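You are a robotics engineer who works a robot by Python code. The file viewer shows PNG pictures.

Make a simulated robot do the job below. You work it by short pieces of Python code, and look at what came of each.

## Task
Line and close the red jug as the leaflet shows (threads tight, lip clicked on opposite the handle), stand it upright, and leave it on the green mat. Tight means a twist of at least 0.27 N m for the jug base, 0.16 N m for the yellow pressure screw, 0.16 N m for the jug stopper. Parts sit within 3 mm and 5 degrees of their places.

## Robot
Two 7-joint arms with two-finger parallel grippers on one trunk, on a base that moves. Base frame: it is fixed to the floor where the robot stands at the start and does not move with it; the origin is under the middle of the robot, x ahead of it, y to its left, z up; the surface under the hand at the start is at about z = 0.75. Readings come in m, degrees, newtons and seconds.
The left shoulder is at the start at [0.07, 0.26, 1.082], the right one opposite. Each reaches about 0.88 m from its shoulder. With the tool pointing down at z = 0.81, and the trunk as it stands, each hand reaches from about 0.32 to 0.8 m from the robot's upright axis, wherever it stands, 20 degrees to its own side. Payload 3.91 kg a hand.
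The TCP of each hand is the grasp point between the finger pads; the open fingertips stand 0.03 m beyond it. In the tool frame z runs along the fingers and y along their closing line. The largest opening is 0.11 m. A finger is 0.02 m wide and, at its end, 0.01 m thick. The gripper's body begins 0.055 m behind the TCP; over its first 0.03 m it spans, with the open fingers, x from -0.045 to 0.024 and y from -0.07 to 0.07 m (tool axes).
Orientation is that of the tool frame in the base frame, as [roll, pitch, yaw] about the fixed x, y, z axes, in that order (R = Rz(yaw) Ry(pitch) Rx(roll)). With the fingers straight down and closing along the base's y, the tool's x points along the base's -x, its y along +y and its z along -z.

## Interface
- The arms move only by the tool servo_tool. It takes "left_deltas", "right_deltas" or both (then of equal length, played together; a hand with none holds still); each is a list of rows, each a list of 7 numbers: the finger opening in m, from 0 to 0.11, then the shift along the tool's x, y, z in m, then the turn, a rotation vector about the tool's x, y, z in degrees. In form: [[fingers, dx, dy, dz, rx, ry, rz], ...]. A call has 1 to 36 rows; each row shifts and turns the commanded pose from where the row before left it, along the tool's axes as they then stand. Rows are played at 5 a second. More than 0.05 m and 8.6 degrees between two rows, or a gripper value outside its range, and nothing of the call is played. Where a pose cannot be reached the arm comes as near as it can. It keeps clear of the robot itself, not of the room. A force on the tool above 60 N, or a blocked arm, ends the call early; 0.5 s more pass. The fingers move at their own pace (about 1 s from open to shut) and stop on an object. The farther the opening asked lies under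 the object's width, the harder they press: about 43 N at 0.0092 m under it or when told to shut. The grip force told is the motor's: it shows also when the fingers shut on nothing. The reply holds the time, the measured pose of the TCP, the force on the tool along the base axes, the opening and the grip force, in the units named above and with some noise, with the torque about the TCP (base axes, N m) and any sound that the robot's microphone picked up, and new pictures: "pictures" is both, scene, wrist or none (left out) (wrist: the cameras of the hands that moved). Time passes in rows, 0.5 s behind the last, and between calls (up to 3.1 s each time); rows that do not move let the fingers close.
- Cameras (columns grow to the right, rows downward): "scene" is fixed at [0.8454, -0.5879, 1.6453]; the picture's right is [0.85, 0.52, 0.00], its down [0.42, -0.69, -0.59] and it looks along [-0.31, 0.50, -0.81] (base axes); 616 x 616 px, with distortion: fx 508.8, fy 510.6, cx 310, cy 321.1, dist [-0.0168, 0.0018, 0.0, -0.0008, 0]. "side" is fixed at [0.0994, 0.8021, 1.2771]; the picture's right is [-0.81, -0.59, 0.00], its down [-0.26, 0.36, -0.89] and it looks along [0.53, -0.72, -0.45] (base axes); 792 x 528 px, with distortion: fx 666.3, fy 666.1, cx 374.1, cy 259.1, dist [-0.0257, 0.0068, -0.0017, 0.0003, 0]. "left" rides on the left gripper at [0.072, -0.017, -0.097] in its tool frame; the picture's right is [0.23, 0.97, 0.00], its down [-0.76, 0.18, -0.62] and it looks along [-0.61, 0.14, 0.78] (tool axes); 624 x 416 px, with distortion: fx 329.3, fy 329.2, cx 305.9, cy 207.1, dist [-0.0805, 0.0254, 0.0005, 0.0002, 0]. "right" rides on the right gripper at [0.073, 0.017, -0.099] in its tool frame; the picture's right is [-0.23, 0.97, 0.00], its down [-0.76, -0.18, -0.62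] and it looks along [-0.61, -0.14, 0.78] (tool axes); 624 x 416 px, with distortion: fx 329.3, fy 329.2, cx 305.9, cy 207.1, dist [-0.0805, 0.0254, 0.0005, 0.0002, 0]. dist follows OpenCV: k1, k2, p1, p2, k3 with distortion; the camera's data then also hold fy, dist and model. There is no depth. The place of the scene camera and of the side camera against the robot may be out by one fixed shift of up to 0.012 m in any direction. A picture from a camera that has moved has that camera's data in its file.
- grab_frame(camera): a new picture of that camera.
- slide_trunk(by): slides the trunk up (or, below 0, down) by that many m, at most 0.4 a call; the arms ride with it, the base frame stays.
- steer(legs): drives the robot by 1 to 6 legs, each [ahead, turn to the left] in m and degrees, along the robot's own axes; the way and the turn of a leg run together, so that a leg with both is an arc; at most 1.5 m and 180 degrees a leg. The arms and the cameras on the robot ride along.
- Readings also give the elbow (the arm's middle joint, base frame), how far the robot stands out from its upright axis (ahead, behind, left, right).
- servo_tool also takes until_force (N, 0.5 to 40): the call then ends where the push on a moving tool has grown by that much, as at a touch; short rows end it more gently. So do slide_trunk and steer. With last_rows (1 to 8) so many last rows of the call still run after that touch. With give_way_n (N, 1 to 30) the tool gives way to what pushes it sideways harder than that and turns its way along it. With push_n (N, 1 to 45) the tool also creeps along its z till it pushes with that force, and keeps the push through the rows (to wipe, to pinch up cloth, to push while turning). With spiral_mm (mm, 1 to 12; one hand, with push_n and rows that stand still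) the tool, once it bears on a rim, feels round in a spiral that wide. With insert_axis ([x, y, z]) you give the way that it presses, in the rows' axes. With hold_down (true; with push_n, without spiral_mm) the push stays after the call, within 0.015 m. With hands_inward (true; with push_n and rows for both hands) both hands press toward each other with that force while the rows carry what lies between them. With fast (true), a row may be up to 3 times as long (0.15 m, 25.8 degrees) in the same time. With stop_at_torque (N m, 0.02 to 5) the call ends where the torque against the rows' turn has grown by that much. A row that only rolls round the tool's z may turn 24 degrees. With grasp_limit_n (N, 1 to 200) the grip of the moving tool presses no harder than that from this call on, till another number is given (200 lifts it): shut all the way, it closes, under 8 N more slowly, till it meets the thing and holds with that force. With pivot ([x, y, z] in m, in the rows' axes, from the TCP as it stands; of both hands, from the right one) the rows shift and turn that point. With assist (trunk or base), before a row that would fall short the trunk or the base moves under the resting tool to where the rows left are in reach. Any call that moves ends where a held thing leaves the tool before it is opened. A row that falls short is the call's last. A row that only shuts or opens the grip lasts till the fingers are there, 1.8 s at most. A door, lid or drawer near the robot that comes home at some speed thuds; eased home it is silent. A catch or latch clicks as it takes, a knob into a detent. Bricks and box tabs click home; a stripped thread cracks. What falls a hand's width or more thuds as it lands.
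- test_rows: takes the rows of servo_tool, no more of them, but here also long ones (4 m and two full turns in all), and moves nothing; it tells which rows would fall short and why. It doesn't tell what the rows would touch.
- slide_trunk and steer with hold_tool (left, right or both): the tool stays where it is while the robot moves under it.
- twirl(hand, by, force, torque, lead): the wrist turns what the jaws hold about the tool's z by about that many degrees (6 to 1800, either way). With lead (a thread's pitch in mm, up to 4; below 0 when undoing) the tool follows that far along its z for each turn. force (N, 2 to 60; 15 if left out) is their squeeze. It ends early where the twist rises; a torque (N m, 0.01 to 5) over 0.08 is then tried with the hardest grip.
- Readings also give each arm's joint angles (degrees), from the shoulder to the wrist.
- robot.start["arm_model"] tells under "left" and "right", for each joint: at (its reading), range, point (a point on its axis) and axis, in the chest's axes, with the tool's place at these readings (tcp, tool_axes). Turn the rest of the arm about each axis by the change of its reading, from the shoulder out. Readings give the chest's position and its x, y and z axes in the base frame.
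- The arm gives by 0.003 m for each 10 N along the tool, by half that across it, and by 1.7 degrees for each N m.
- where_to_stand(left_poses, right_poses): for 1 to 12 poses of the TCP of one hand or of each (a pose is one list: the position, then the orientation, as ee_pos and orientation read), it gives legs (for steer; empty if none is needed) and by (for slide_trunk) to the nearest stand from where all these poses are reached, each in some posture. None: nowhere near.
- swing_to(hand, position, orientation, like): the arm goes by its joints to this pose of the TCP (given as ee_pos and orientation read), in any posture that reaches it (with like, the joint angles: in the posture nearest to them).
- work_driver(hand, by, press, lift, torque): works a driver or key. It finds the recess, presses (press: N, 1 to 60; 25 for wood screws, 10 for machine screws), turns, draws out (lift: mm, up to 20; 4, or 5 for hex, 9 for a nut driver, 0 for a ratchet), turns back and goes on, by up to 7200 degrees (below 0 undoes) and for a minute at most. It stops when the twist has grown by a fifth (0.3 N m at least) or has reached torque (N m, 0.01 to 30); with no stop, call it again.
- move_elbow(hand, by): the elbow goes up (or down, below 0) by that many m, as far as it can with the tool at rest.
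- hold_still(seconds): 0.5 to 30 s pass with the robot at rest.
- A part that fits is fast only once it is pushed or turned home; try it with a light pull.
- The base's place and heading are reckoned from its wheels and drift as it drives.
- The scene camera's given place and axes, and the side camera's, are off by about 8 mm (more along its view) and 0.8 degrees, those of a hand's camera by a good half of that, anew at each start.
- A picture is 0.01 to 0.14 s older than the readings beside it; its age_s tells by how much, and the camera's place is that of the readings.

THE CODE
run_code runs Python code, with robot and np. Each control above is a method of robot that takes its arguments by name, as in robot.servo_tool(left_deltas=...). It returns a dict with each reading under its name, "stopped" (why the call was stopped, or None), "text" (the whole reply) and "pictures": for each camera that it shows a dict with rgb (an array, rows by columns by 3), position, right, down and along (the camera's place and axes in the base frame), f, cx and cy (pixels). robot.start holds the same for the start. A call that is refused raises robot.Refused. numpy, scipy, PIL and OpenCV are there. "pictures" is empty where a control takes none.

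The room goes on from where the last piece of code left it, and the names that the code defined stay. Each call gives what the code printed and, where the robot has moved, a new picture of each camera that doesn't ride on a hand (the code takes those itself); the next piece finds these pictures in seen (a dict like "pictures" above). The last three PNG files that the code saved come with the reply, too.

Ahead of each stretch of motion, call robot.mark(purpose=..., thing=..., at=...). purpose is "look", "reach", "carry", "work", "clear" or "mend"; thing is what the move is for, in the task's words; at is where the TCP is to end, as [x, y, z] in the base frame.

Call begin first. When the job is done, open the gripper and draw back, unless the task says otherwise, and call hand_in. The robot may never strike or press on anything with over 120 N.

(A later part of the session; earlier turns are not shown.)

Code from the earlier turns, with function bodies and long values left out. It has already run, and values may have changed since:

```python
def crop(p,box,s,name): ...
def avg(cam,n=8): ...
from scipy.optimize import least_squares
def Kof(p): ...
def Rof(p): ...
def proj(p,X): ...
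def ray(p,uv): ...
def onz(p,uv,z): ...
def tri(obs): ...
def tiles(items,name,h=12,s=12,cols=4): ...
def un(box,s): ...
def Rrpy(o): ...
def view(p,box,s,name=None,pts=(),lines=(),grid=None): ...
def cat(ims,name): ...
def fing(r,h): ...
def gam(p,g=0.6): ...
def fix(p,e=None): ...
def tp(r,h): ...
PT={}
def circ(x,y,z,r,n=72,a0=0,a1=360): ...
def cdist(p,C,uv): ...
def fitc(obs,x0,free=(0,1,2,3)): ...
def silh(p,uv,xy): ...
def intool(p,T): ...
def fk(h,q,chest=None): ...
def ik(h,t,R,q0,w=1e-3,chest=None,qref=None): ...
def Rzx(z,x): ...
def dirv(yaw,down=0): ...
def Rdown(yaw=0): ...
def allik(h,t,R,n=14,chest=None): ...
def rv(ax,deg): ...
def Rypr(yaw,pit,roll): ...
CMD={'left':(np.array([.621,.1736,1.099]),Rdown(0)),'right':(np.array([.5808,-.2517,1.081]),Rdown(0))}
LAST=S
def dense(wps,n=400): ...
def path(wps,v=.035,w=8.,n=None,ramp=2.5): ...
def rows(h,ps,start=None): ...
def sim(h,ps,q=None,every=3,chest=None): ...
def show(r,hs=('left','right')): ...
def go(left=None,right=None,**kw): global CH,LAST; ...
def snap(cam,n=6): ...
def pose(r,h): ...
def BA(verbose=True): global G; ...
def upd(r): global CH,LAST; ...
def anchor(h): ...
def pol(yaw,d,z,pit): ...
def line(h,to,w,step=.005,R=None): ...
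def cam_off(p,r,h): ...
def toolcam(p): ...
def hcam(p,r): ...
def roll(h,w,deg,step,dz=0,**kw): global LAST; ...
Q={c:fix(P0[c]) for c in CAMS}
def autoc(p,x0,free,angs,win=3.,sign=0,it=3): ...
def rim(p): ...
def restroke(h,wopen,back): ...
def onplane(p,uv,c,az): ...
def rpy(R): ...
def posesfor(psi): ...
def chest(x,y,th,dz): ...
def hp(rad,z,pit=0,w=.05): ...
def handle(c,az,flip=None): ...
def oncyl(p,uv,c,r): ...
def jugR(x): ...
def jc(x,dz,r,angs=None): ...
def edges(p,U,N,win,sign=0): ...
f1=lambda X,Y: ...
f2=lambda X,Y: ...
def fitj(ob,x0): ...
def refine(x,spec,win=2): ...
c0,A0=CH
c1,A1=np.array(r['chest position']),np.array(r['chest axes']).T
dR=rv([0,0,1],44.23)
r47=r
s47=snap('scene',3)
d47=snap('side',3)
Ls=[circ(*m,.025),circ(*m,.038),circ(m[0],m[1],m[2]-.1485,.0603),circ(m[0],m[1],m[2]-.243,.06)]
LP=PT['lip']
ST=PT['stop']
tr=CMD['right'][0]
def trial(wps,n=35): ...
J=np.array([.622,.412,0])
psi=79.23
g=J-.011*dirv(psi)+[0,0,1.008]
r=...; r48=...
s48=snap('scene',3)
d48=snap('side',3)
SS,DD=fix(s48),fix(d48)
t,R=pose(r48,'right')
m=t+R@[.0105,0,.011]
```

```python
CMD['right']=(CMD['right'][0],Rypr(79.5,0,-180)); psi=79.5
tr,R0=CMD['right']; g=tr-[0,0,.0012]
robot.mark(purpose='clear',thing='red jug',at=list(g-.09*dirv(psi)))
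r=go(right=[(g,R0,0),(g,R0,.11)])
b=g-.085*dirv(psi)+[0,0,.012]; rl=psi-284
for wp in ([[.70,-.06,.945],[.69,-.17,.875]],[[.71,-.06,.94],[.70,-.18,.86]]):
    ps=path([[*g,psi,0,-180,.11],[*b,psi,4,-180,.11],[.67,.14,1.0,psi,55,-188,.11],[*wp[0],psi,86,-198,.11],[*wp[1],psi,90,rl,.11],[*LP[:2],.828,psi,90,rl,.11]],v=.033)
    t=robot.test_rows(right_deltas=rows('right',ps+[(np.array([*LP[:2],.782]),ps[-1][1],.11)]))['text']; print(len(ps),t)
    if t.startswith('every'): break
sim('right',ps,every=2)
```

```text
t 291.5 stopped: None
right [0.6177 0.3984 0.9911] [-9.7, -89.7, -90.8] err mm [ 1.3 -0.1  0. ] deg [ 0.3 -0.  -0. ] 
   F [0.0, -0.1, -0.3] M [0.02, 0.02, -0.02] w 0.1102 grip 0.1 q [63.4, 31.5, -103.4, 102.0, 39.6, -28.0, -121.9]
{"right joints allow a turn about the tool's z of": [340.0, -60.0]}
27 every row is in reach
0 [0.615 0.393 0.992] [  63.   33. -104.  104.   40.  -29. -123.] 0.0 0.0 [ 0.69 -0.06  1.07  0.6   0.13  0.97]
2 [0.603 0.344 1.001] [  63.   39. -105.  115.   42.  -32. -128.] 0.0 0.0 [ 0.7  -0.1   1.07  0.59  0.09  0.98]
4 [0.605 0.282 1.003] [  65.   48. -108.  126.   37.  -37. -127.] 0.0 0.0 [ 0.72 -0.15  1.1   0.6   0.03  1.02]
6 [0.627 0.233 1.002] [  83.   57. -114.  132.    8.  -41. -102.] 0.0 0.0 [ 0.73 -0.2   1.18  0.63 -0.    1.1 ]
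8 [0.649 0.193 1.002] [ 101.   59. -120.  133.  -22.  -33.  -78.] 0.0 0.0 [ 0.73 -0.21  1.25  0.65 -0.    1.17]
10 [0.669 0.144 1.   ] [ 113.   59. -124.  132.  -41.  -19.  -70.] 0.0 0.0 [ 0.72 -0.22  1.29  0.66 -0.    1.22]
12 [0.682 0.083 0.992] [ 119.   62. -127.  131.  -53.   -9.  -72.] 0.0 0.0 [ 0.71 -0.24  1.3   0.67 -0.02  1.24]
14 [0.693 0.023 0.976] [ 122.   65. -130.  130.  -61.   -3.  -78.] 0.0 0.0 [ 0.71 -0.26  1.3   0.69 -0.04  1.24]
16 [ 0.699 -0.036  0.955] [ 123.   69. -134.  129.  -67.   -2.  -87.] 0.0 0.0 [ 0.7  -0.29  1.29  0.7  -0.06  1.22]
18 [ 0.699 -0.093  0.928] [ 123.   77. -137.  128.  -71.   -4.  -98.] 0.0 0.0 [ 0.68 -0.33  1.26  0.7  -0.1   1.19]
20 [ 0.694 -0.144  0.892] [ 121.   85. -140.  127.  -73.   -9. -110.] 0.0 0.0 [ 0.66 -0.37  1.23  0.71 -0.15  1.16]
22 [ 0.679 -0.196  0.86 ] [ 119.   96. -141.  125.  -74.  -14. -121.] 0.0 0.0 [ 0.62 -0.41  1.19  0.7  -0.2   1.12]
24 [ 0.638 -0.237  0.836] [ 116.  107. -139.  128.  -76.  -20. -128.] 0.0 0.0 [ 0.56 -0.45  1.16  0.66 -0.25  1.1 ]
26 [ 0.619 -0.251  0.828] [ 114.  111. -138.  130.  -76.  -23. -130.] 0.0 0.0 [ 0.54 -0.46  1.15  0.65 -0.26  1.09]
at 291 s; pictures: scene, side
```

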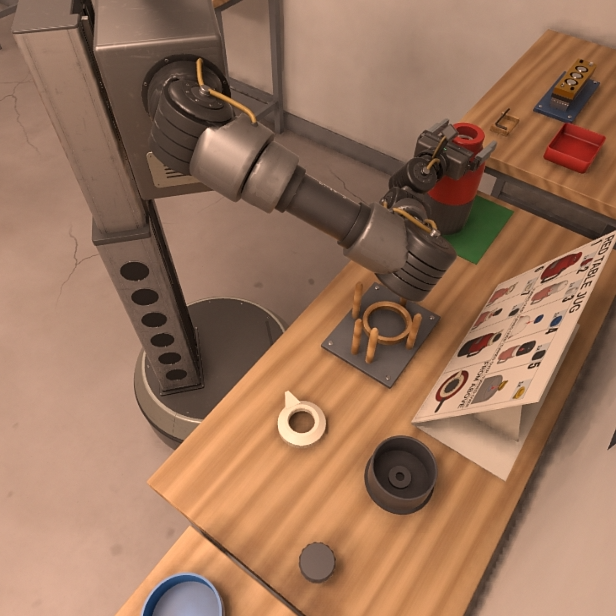

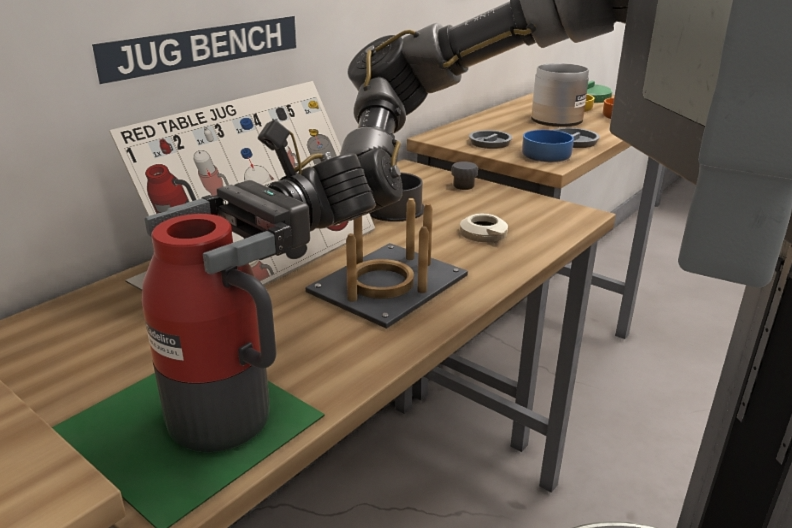

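```python
robot.mark(purpose='reach',thing='lip',at=[LP[0],LP[1],.782])
r=go(right=ps); r49=r
p49=snap('right'); s49=snap('scene'); d49=snap('side'); H=hcam(p49,r49); SS,DD=fix(s49),fix(d49)
view(H,(150,0,450,230),4,'a.png',grid=10,lines=[circ(*pose(r49,'right')[0][:2],.7655,.045)])
cat([view(gam(SS,.8),(405,110,505,250),6,grid=10),view(gam(DD,.8),(130,200,290,400),4.5,grid=10)],'b.png')
```

```text
t 297.2 stopped: None
right [ 0.6194 -0.2505  0.8292] [-179.6, -0.1, 103.9] err mm [0.8 0.6 1.2] deg [ 0.   0.4 -0.1] 
   F [0.0, 0.7, -1.0] M [-0.02, 0.0, -0.04] w 0.1102 grip 0.1 q [89.0, 103.4, -125.1, 130.2, -60.8, -21.9, -128.8]
{"right joints allow a turn about the tool's z of": [300.0, -40.0]}
at 297 s; pictures: scene, side, a.png, b.png
```

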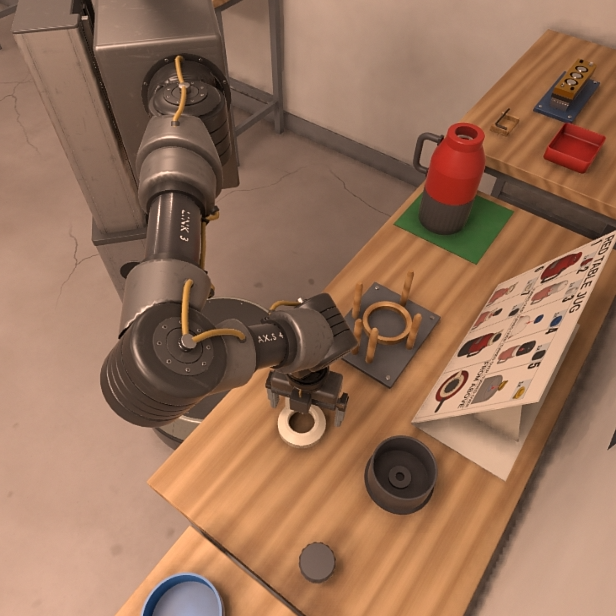

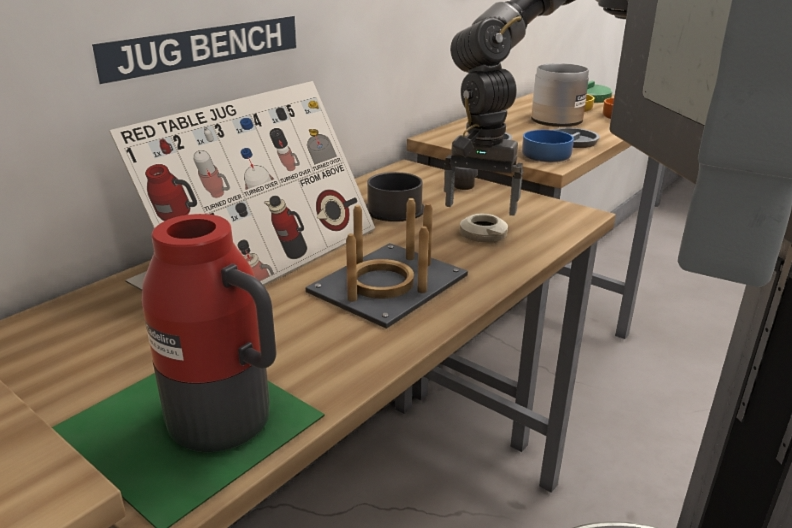

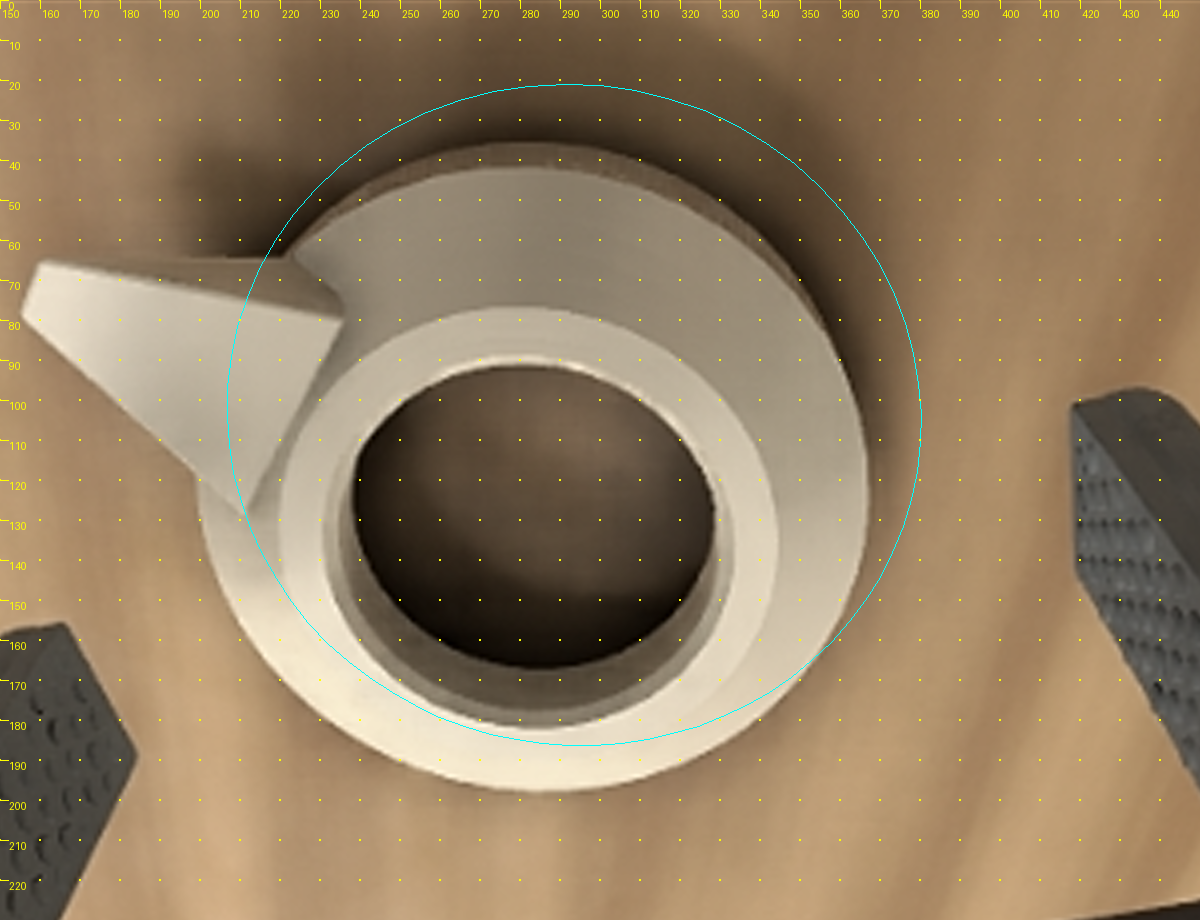

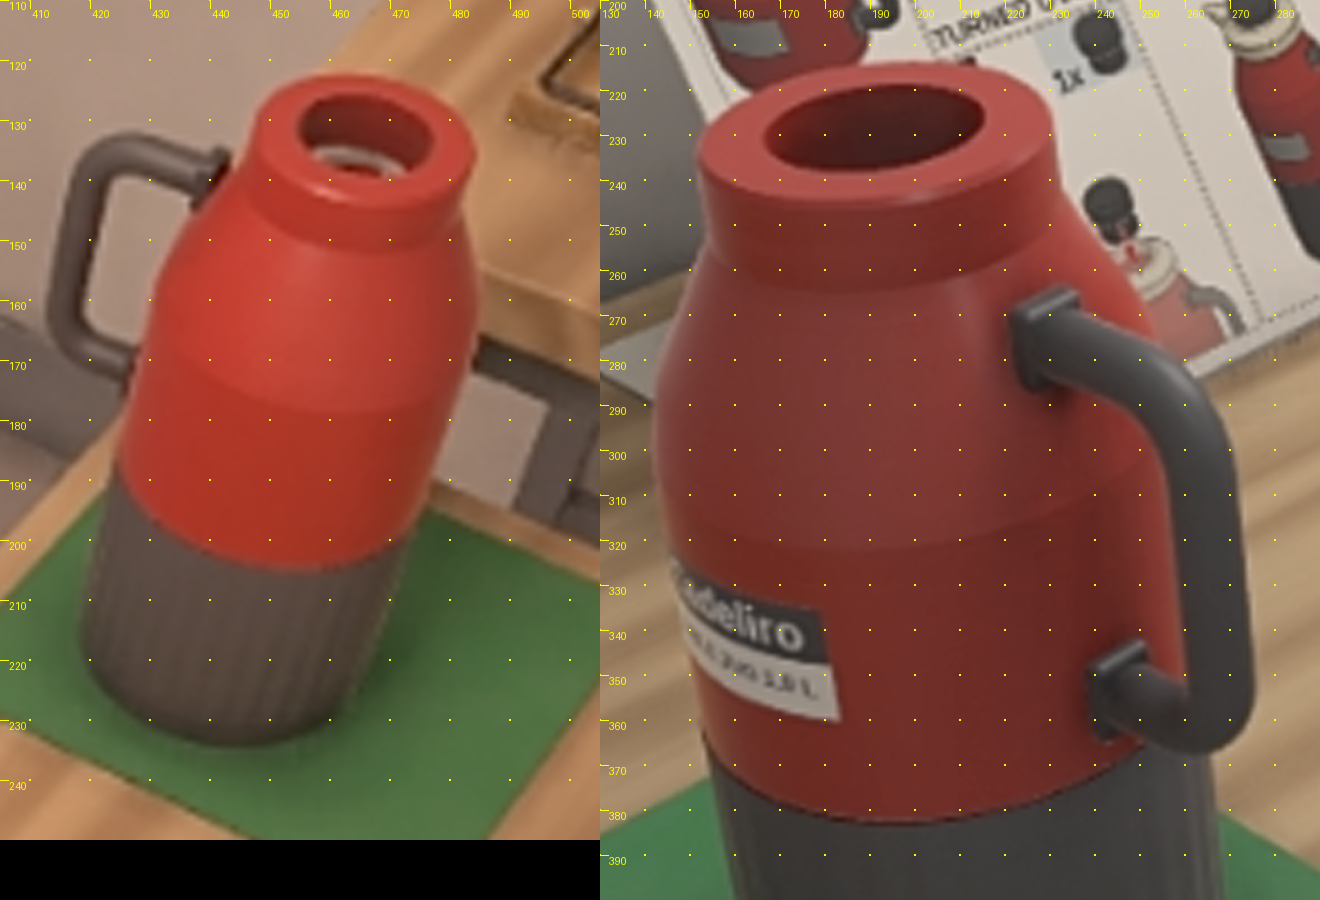

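```python
lo,e=fitc([(H,[(282,41.7),(250,47),(230,58),(315,48.5),(345,70),(362,97),(367.3,124),(361,155),(340,180),(310,195),(285,198),(255,193),(225,175),(206,150),(199.5,124)])],[*LP[:2],.7655,.045],(0,1,2)); print(lo,e)
lo,e=autoc(H,lo,(0,1,2),list(range(175,480,12)),win=2); print(lo,e)
lo2,e=autoc(H,[lo[0],lo[1],.7645,.045],(0,1,3),list(range(175,480,12)),win=3); print(lo2,e)
print('bottom',fitc([(H,[(282,35.3),(255,39.5),(310,40)])],lo,(2,)))
lt,e=fitc([(H,[(281,88.3),(230.5,133),(333.8,136),(283,182.3),(245,168),(320,168),(317,101)])],[*lo[:2],.776,.025],(2,3)); print('top',lt,e)
sp=onz(H,[(160,65.3),(155.2,79)],lt[2]+.007); sb_=onz(H,[(236,79.7),(211.3,128.7)],lt[2]-.001)
ang=lambda v:np.degrees(np.arctan2(v[1],v[0]))
print(sp,sb_,ang(sp.mean(0)-lo[:3]),ang(sb_[0]-sb_[1])+90,ang(sp.mean(0)-sb_.mean(0)))
print('lip by side',fitc([(DD,[(459.7,223),(483,234.5),(507.7,225.5),(470,232.3)]),(Q['scene'],[(277,422),(301,445.5),(325.6,423),(305,400.3),(318,438.5),(283,438)])],[*LP[:2],.765,.045]))
JM,e=fitc([(DD,[(166.5,231),(186,238.3),(215.7,225.5),(196,218.7),(176,222.5),(205,234)]),(SS,[(454.5,131),(462,125.7),(477.2,134),(468,139.6),(472,128),(458,136.5)])],[.62,.412,1.001,.025]); print('mouth',JM,e)
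hv=oncyl(DD,[(264,310),(266,330),(267.5,347)],JM,.10); print(hv)
print(tri([(DD,(266,330)),(SS,(416.7,155))]),tri([(DD,(264,310)),(SS,(418.3,148))]))
Ls=[np.array([[JM[0]+.1*np.cos(np.radians(hv[1,3])),JM[1]+.1*np.sin(np.radians(hv[1,3])),z] for z in(.88,.95)]),circ(*JM),circ(*JM[:2],.853,.0603),circ(*JM[:2],.757,.06)]
cat([view(gam(SS,.8),(405,110,505,250),6,lines=Ls),view(gam(DD,.8),(130,200,290,460),3.5,lines=Ls)],'b.png')
```

```text
[ 0.6138 -0.2593  0.766   0.045 ] 0.39
[ 0.6137 -0.2593  0.7653  0.045 ] 0.19
[ 0.6137 -0.2597  0.7645  0.0452] 0.18
bottom (array([ 0.6137, -0.2593,  0.7507,  0.045 ]), 0.11)
top [ 0.6137 -0.2593  0.7752  0.0266] 0.48
[[ 0.5621 -0.2205  0.7822]
 [ 0.5586 -0.2265  0.7822]] [[ 0.593  -0.2292  0.7742]
 [ 0.5777 -0.2542  0.7742]] 146.1765757646893 148.48316338825634 143.95868073784106
lip by side (array([ 0.6182, -0.2512,  0.7663,  0.0454]), 0.18)
mouth [0.6166 0.4133 1.0018 0.0245] 0.28
[[  0.5167   0.4157   0.9409 178.6642]
 [  0.5166   0.4155   0.9174 178.7672]
 [  0.5167   0.4156   0.897  178.7023]]
(array([0.5215, 0.4087, 0.9113]), [array([1.8, 0.6]), array([ 0.8, -0.3])]) (array([0.5234, 0.4063, 0.9328]), [array([2.5, 0.9]), array([ 1.1, -0.4])])
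at 297 s; pictures: b.png
```

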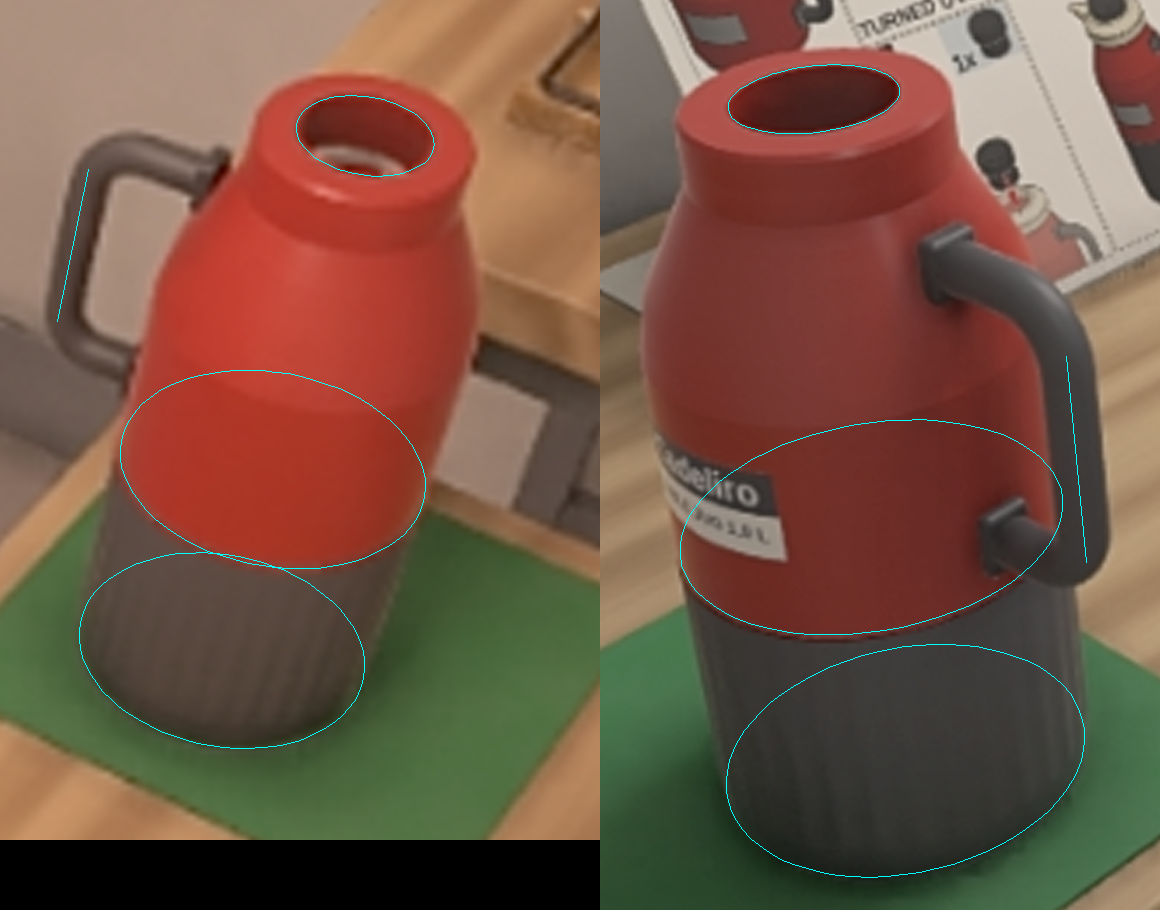

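```python
pr=snap('right'); prc=hcam(pr,LAST)
view(prc,(0,0,624,416),2,'a.png',lines=[circ(*lo)])
ps=fix(snap('scene')); pd=fix(snap('side'))
view(ps,(0,0,616,616),1.6,'b.png'); view(pd,(0,0,792,528),1.5,'c.png')
print(LAST['text'])
```

```text
time: 297.2
left_ee_pos: [0.1214, 0.5921, 1.2324]
left_orientation: [-179.8, -0.2, 3.9]
left_force: [-0.5, -0.3, 0.6]
left_moment: [0.0, -0.02, 0.04]
left_width: 0.0736
left_finger_force: 0.0
left_joint angles: [162.9, 46.1, -144.9, 110.8, -82.9, 42.3, -86.4]
left_elbow: [-0.1064, 0.4943, 1.4789]
right_ee_pos: [0.619, -0.2487, 0.8281]
right_orientation: [-179.6, -0.1, 103.9]
right_force: [0.0, 0.7, -1.0]
right_moment: [-0.02, 0.0, -0.04]
right_width: 0.1102
right_finger_force: 0.1
right_joint angles: [89.0, 103.4, -125.1, 130.2, -60.8, -21.9, -128.8]
right_elbow: [0.5762, -0.4504, 1.2067]
right joints allow a turn about the tool's z of: [300.0, -40.0]
trunk travel left (down, up): [-0.733, 0.207]
robot x, y, heading: [0.1268, -0.0027, 44.3]
stands out: [0.5, 0.284, 0.604, 0.707]
chest position: [0.1274, 0.0017, 1.2229]
chest axes: [[0.7167, 0.6974, -0.0003], [-0.6974, 0.7167, 0.0], [0.0002, 0.0002, 1.0]]
at 297 s; pictures: a.png, b.png, c.png
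```

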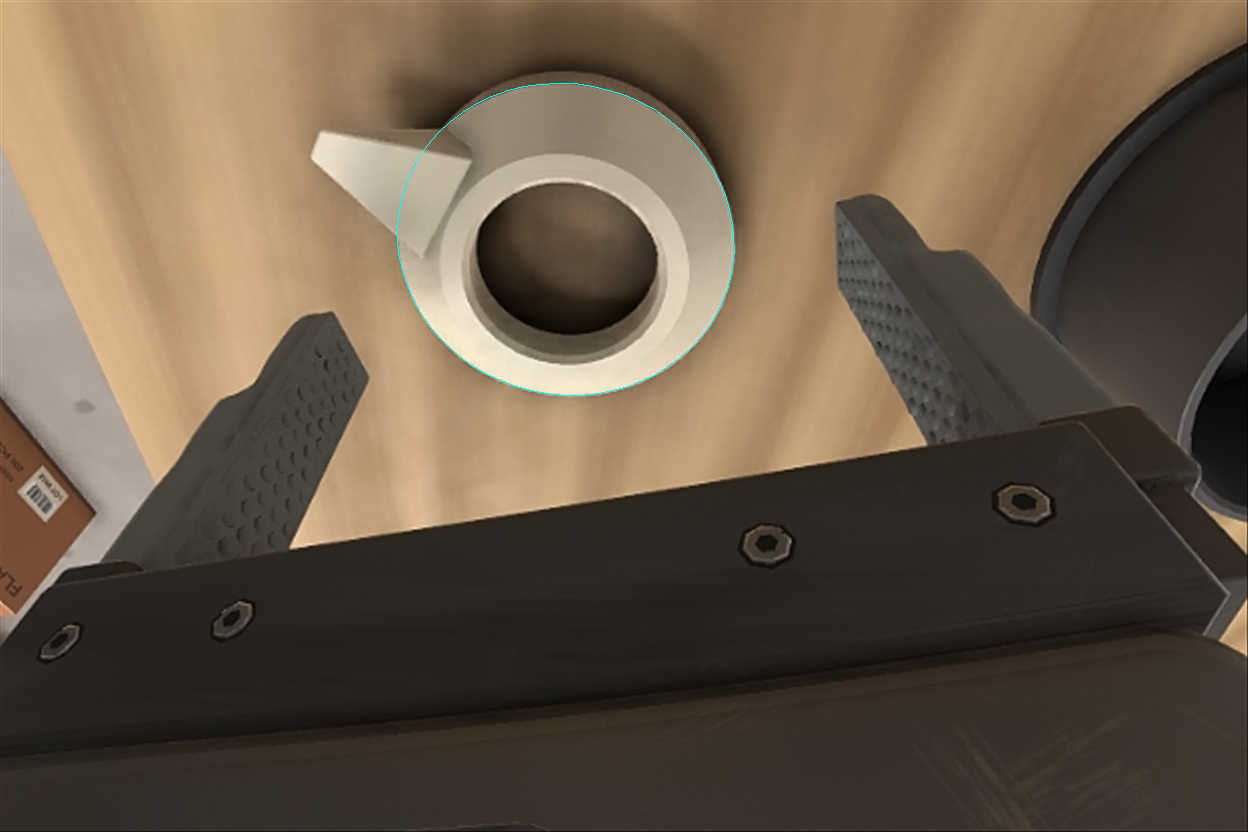

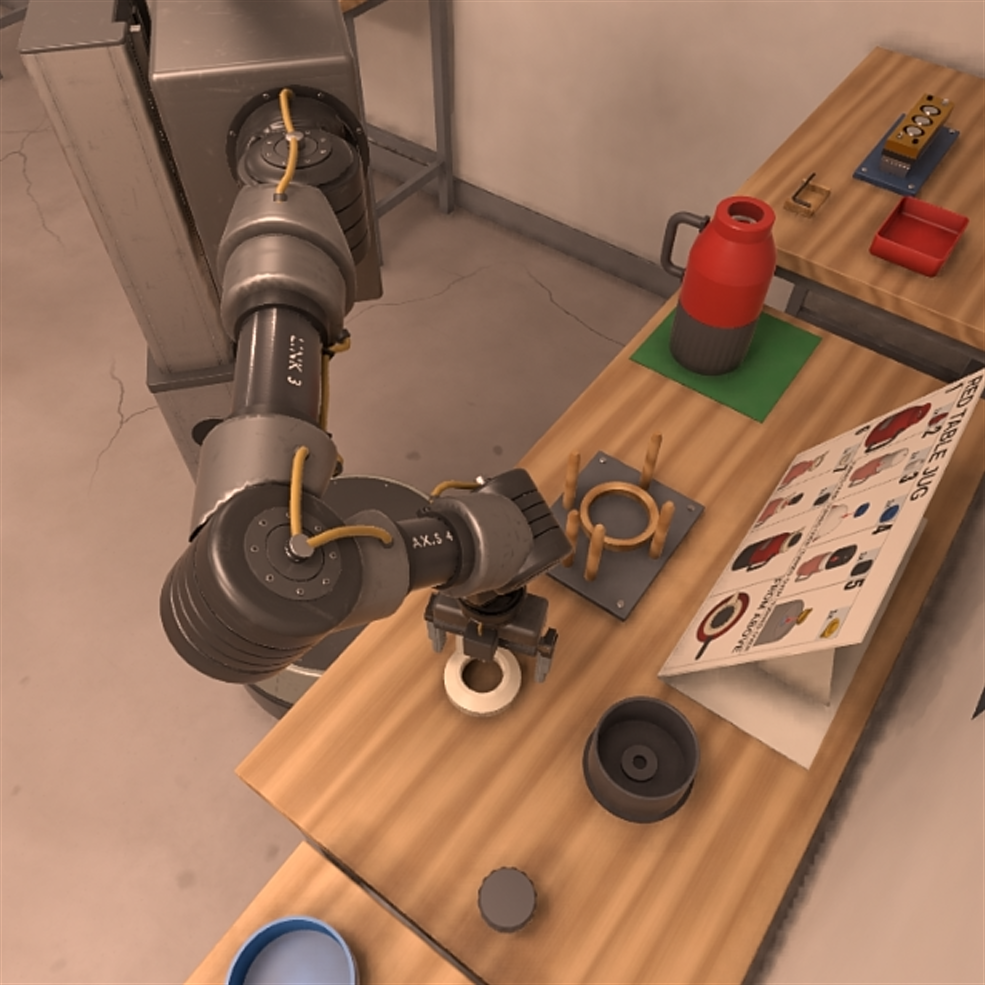

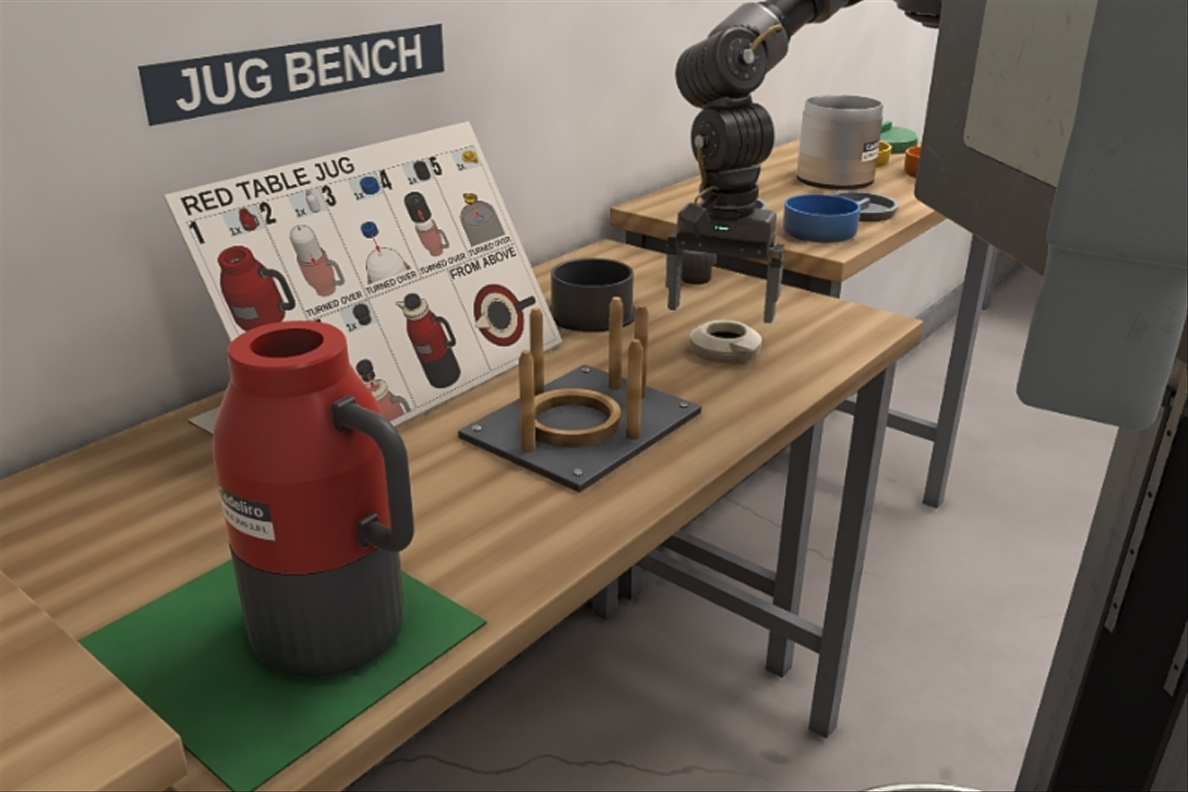

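```python
t0=CMD['right'][0]
G=np.array([t0[0]-.0057,t0[1]-.0088,0.7825])
robot.mark(purpose='reach',thing='lip',at=G.tolist())
ps=path([[*t0,284,90,0,.11],[G[0],G[1],.812,284,90,0,.11],[*G,284,90,0,.108]],v=.012)
print(len(ps),robot.test_rows(right_deltas=rows('right',ps))['text'])
print(np.round([p[0] for p in ps],4))
r=go(right=ps)
pr=snap('right'); prc=hcam(pr,LAST)
view(prc,(0,0,624,416),2,'a.png',lines=[circ(*lo)])
```

```text
7 every row is in reach
[[ 0.6178 -0.2524  0.8265]
 [ 0.6154 -0.2561  0.8218]
 [ 0.6129 -0.2599  0.8124]
 [ 0.6129 -0.2599  0.8017]
 [ 0.6129 -0.2599  0.791 ]
 [ 0.6129 -0.2599  0.7846]
 [ 0.6129 -0.2599  0.7825]]
t 298.9 stopped: None
right [ 0.6133 -0.2594  0.783 ] [-179.7, 0.1, 103.8] err mm [0.4 0.5 0.5] deg [-0.2  0.3 -0.2] 
   F [0.3, 0.3, 0.0] M [0.0, 0.01, 0.01] w 0.1102 grip 0.0 q [77.7, 98.3, -129.5, 124.6, -43.3, -24.6, -134.7]
{"right joints allow a turn about the tool's z of": [300.0, -30.0]}
at 299 s; pictures: scene, side, a.png
```

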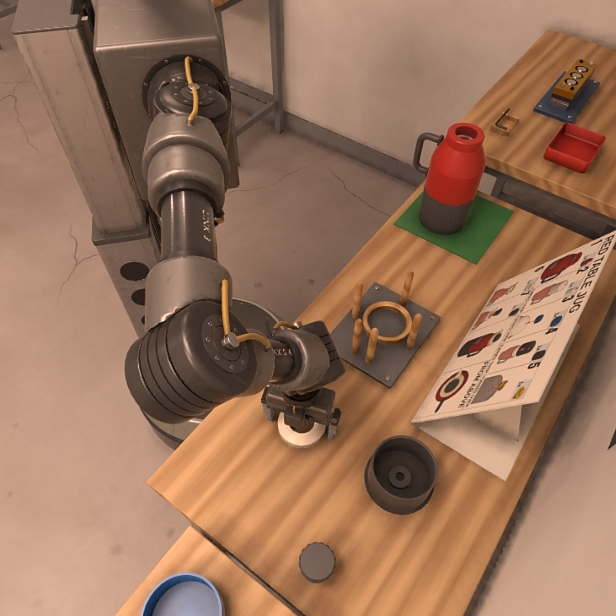

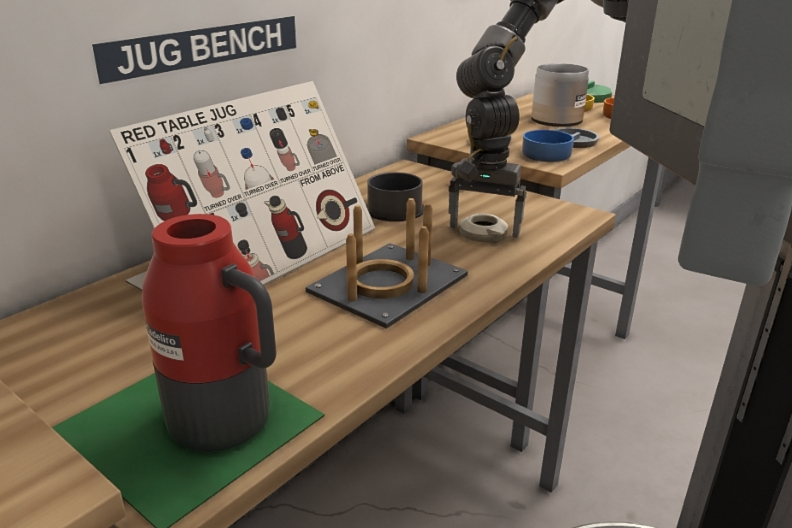

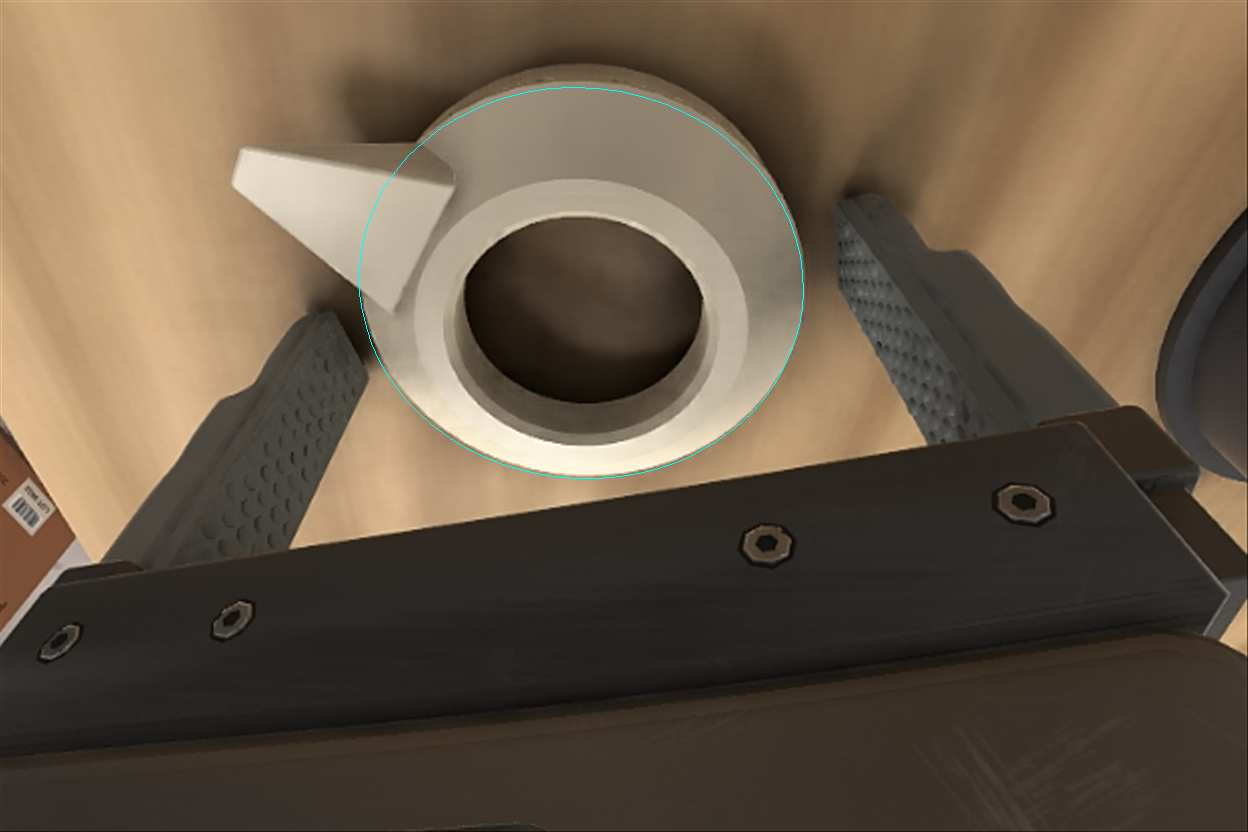

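```python
tc=toolcam(pr)
x,e=autoc(tc,[0.0005,0,.0175,.045],(0,1,2),list(range(-20,100,10))+list(range(110,260,10)),win=4)
print(x,e)
view(tc,(100,0,460,260),3.4,'a.png',lines=[circ(*x)],pts=[[.01,.055,.029],[-.01,.055,.029],[.01,-.055,.029],[-.01,-.055,.029]])
```

```text
[0.0009 0.0011 0.0183 0.045 ] 0.23
at 299 s; pictures: a.png
```

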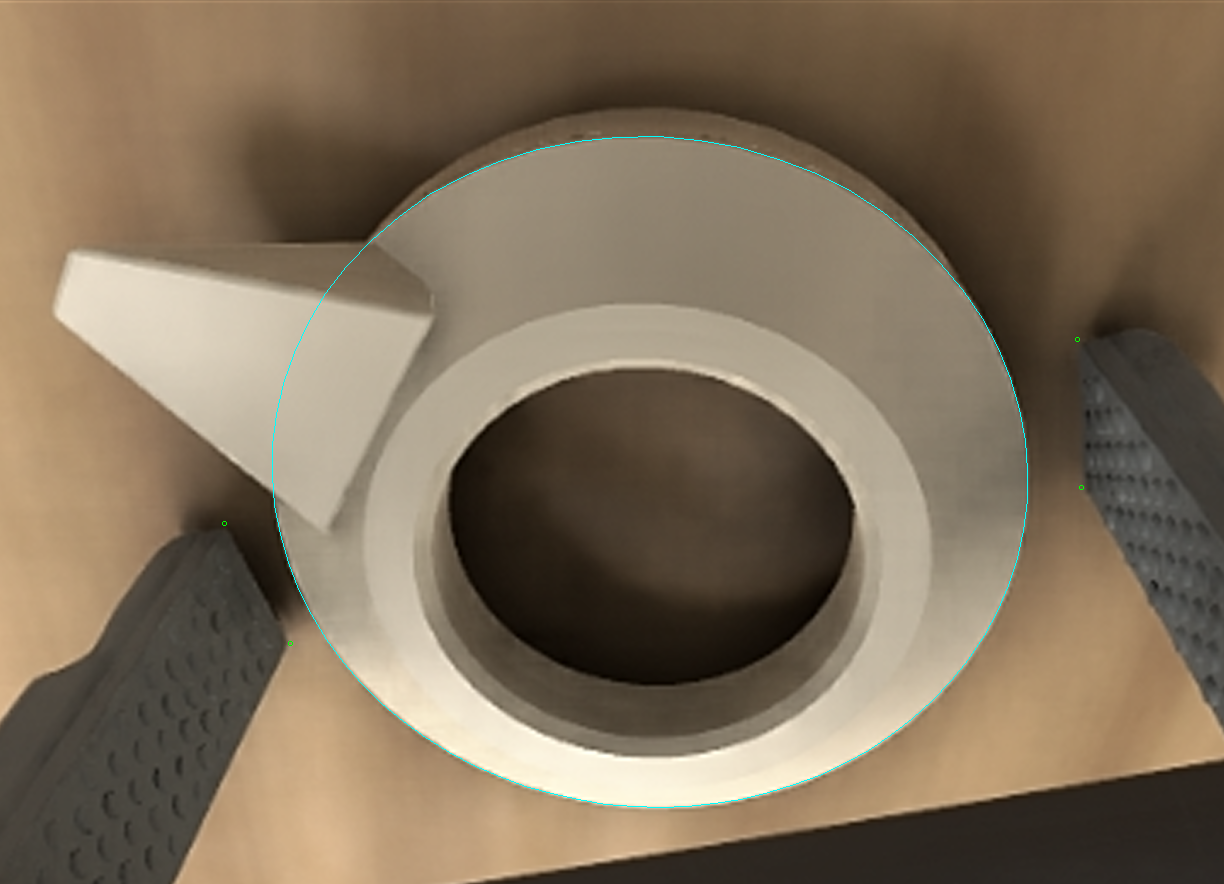

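```python
t0,R0=CMD['right']
t1=t0+R0@np.array([.0008,.0006,.001])
r=go(right=[(t1,R0,.096),(t1,R0,0.)])
pr=snap('right'); tc=toolcam(pr)
xl,e=autoc(tc,[0.000,0,.0175,.045],(0,1,2),list(range(-20,80,10))+list(range(110,250,10)),win=4)
print(xl,e)
view(tc,(100,0,460,260),3.4,'a.png',lines=[circ(*xl)],grid=20)
print(r['text'])
```

```text
t 300.4 stopped: None
right [ 0.6143 -0.2577  0.783 ] [179.9, -0.1, 103.8] err mm [1.  1.3 1.5] deg [ 0.1 -0.1 -0.2] 
   F [0.7, 0.3, -0.4] M [-0.03, 0.0, 0.01] w 0.0889 grip 43.1 q [74.1, 97.5, -127.5, 124.5, -41.2, -25.1, -134.9]
{"right joints allow a turn about the tool's z of": [300.0, -30.0]}
[ 0.0003 -0.0004  0.0174  0.045 ] 0.45
time: 300.4
left_ee_pos: [0.1213, 0.5919, 1.2325]
left_orientation: [-179.8, -0.2, 3.8]
left_force: [0.4, 0.5, 0.2]
left_moment: [0.03, 0.01, 0.01]
left_width: 0.0736
left_finger_force: 0.1
left_joint angles: [162.9, 46.2, -144.9, 110.9, -82.9, 42.3, -86.4]
left_elbow: [-0.1084, 0.4947, 1.4796]
right_ee_pos: [0.6139, -0.2559, 0.7819]
right_orientation: [179.9, -0.1, 103.8]
right_force: [0.7, 0.3, -0.4]
right_moment: [-0.03, 0.0, 0.01]
right_width: 0.0889
right_finger_force: 43.1
right_joint angles: [74.1, 97.5, -127.5, 124.5, -41.2, -25.1, -134.9]
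right_elbow: [0.603, -0.4303, 1.2136]
right joints allow a turn about the tool's z of: [300.0, -30.0]
trunk travel left (down, up): [-0.733, 0.207]
robot x, y, heading: [0.1268, -0.0027, 44.3]
stands out: [0.5, 0.284, 0.605, 0.709]
chest position: [0.1285, -0.0001, 1.2239]
chest axes: [[0.7167, 0.6974, 0.0], [-0.6974, 0.7167, 0.0001], [0.0001, 0.0, 1.0]]
at 300 s; pictures: scene, side, a.png
```

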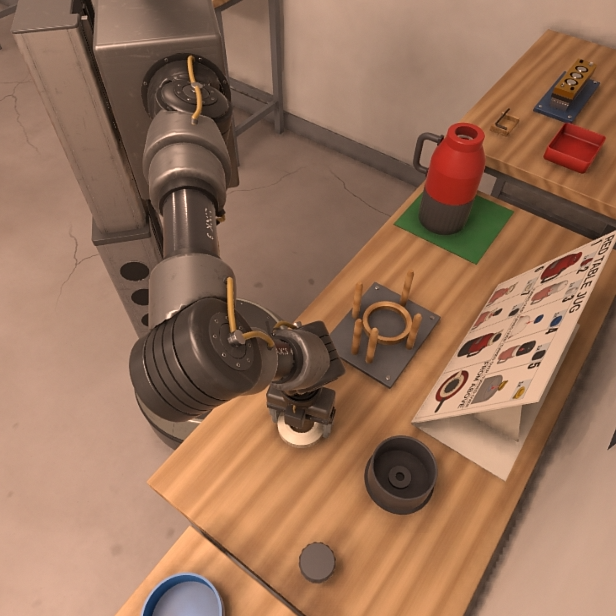

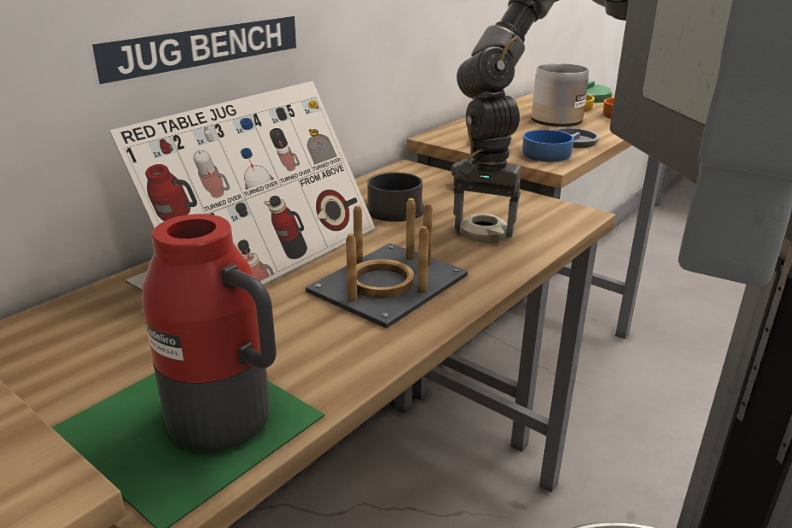

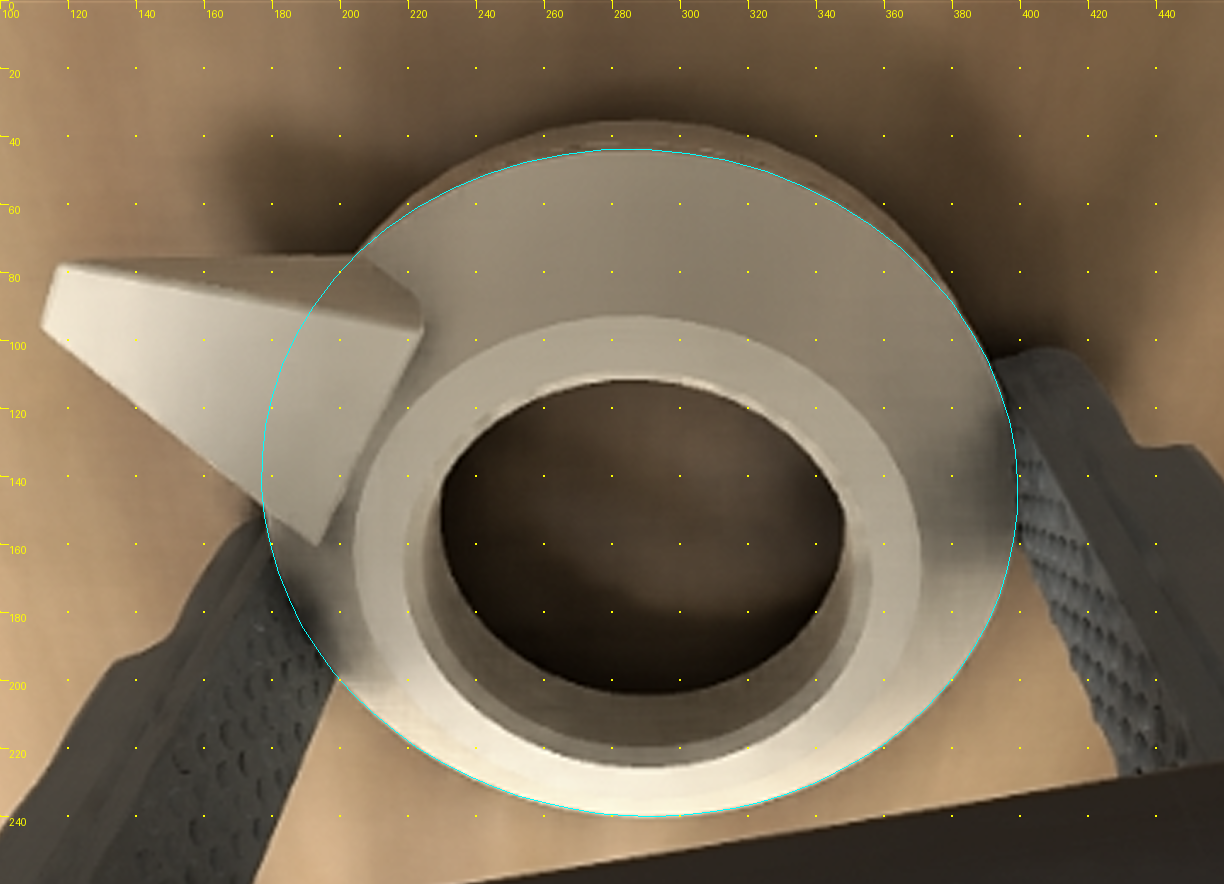

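```python
uv=np.array([[116.8,77.8],[111.8,96.2],[224.7,97.2],[193.6,160.5]])
def sp(v,c=xl):
    th=np.radians(v[0]); a=np.array([np.cos(th),np.sin(th),0]); b=np.array([-np.sin(th),np.cos(th),0]); C=np.array([c[0],c[1],0])
    return np.array([C+a*v[1]+b*v[2]+[0,0,v[3]],C+a*v[1]-b*v[2]+[0,0,v[3]],C+a*v[4]+b*v[5]+[0,0,v[6]],C+a*v[4]-b*v[5]+[0,0,v[6]]])
s=least_squares(lambda v:(proj(tc,sp(v))-uv).ravel(),[-43,.064,.003,0,.033,.012,.003],x_scale=[1]+[.001]*6)
print(s.x,s.fun); SPV=s.x.copy()
for z in(-.002,0,.002,.004):
    s2=least_squares(lambda v:np.r_[(proj(tc,sp(v))-uv).ravel(),(v[3]-z)*1e4],s.x,x_scale=[1]+[.001]*6); print(z,s2.x,np.round(s2.cost,2))
t0=CMD['right'][0]
wps=[[*t0,284,90,0,0],[t0[0]+.004,t0[1]+.002,.825,284,90,0,0],[.675,-.185,.895,265,90,0,0],[.69,-.06,.965,235,90,0,0],[.665,.14,1.04,185,90,0,0],[.635,.30,1.075,150,90,0,0],[.6195,.409,1.065,135.5,90,0,0]]
ps=path(wps,v=.036,w=7.5)
print(len(ps),robot.test_rows(right_deltas=rows('right',ps))['text'])
print(np.round([p[0] for p in ps],3))
try: print(sim('right',ps))
except Exception as e: print(e)
```

```text
[-44.6873   0.0657   0.0035   0.0063   0.0332   0.0145   0.0091] [ 0.0282  0.0078 -0.0293 -0.008  -0.007  -0.0035  0.008   0.0039]
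-0.002 [-40.5315   0.0633   0.0033  -0.002    0.0334   0.0139   0.005 ] 10.76
0 [-41.5702   0.0638   0.0034   0.       0.0333   0.0141   0.006 ] 6.06
0.002 [-42.5883   0.0644   0.0034   0.002    0.0333   0.0142   0.007 ] 2.75
0.004 [-43.5861   0.065    0.0035   0.004    0.0333   0.0144   0.008 ] 0.76
26 every row is in reach
[[ 0.613 -0.259  0.789]
 [ 0.615 -0.258  0.81 ]
 [ 0.625 -0.251  0.842]
 [ 0.645 -0.231  0.863]
 [ 0.664 -0.207  0.88 ]
 [ 0.676 -0.18   0.899]
 [ 0.682 -0.151  0.918]
 [ 0.686 -0.12   0.935]
 [ 0.689 -0.089  0.951]
 [ 0.69  -0.059  0.966]
 [ 0.689 -0.029  0.979]
 [ 0.686 -0.     0.991]
 [ 0.683  0.029  1.003]
 [ 0.678  0.058  1.014]
 [ 0.674  0.087  1.024]
 [ 0.669  0.117  1.033]
 [ 0.664  0.148  1.042]
 [ 0.658  0.179  1.051]
 [ 0.652  0.21   1.06 ]
 [ 0.646  0.243  1.068]
 [ 0.639  0.277  1.074]
 [ 0.633  0.312  1.075]
 [ 0.628  0.347  1.073]
 [ 0.623  0.381  1.07 ]
 [ 0.62   0.402  1.066]
 [ 0.62   0.409  1.065]]
0 [ 0.613 -0.259  0.789] [  74.   99. -126.  125.  -43.  -25. -135.] 0.0 0.0 [ 0.6  -0.43  1.22  0.64 -0.28  1.05]
3 [ 0.645 -0.231  0.863] [  80.  101. -108.  131.  -67.  -16. -116.] 0.0 0.0 [ 0.59 -0.44  1.22  0.67 -0.24  1.13]
6 [ 0.682 -0.151  0.918] [ 88.  88. -98. 132. -83.  -7. -79.] 0.0 0.0 [ 0.65 -0.38  1.22  0.69 -0.15  1.18]
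9 [ 0.69  -0.059  0.966] [ 107.   72. -110.  131.  -84.    2.  -42.] 0.0 0.0 [ 0.71 -0.29  1.26  0.69 -0.06  1.23]
12 [0.683 0.029 1.003] [ 109.   57. -107.  126.  -84.    8.  -10.] 0.0 0.0 [ 0.73 -0.2   1.29  0.67  0.02  1.27]
15 [0.669 0.117 1.033] [ 110.   43. -104.  117.  -84.   13.   17.] 0.0 0.0 [ 0.73 -0.11  1.32  0.65  0.11  1.3 ]
18 [0.652 0.21  1.06 ] [ 110.   29. -102.  103.  -84.   17.   38.] 0.0 0.0 [ 0.7  -0.02  1.34  0.63  0.2   1.32]
21 [0.633 0.312 1.075] [ 110.   12. -104.   80.  -84.   21.   52.] 0.0 0.0 [0.65 0.07 1.35 0.61 0.3  1.34]
24 [0.62  0.402 1.066] [ 108.   -7. -115.   47.  -83.   31.   50.] 0.0 0.0 [0.56 0.16 1.33 0.58 0.4  1.32]
25 [0.62  0.409 1.065] [ 108.   -9. -117.   43.  -83.   34.   49.] 0.0 0.0 [0.55 0.17 1.33 0.58 0.41 1.32]
[ 108.1007   -9.1914 -116.7653   43.2082  -83.1214   33.6644   48.8909]
at 300 s; pictures: scene, side
```

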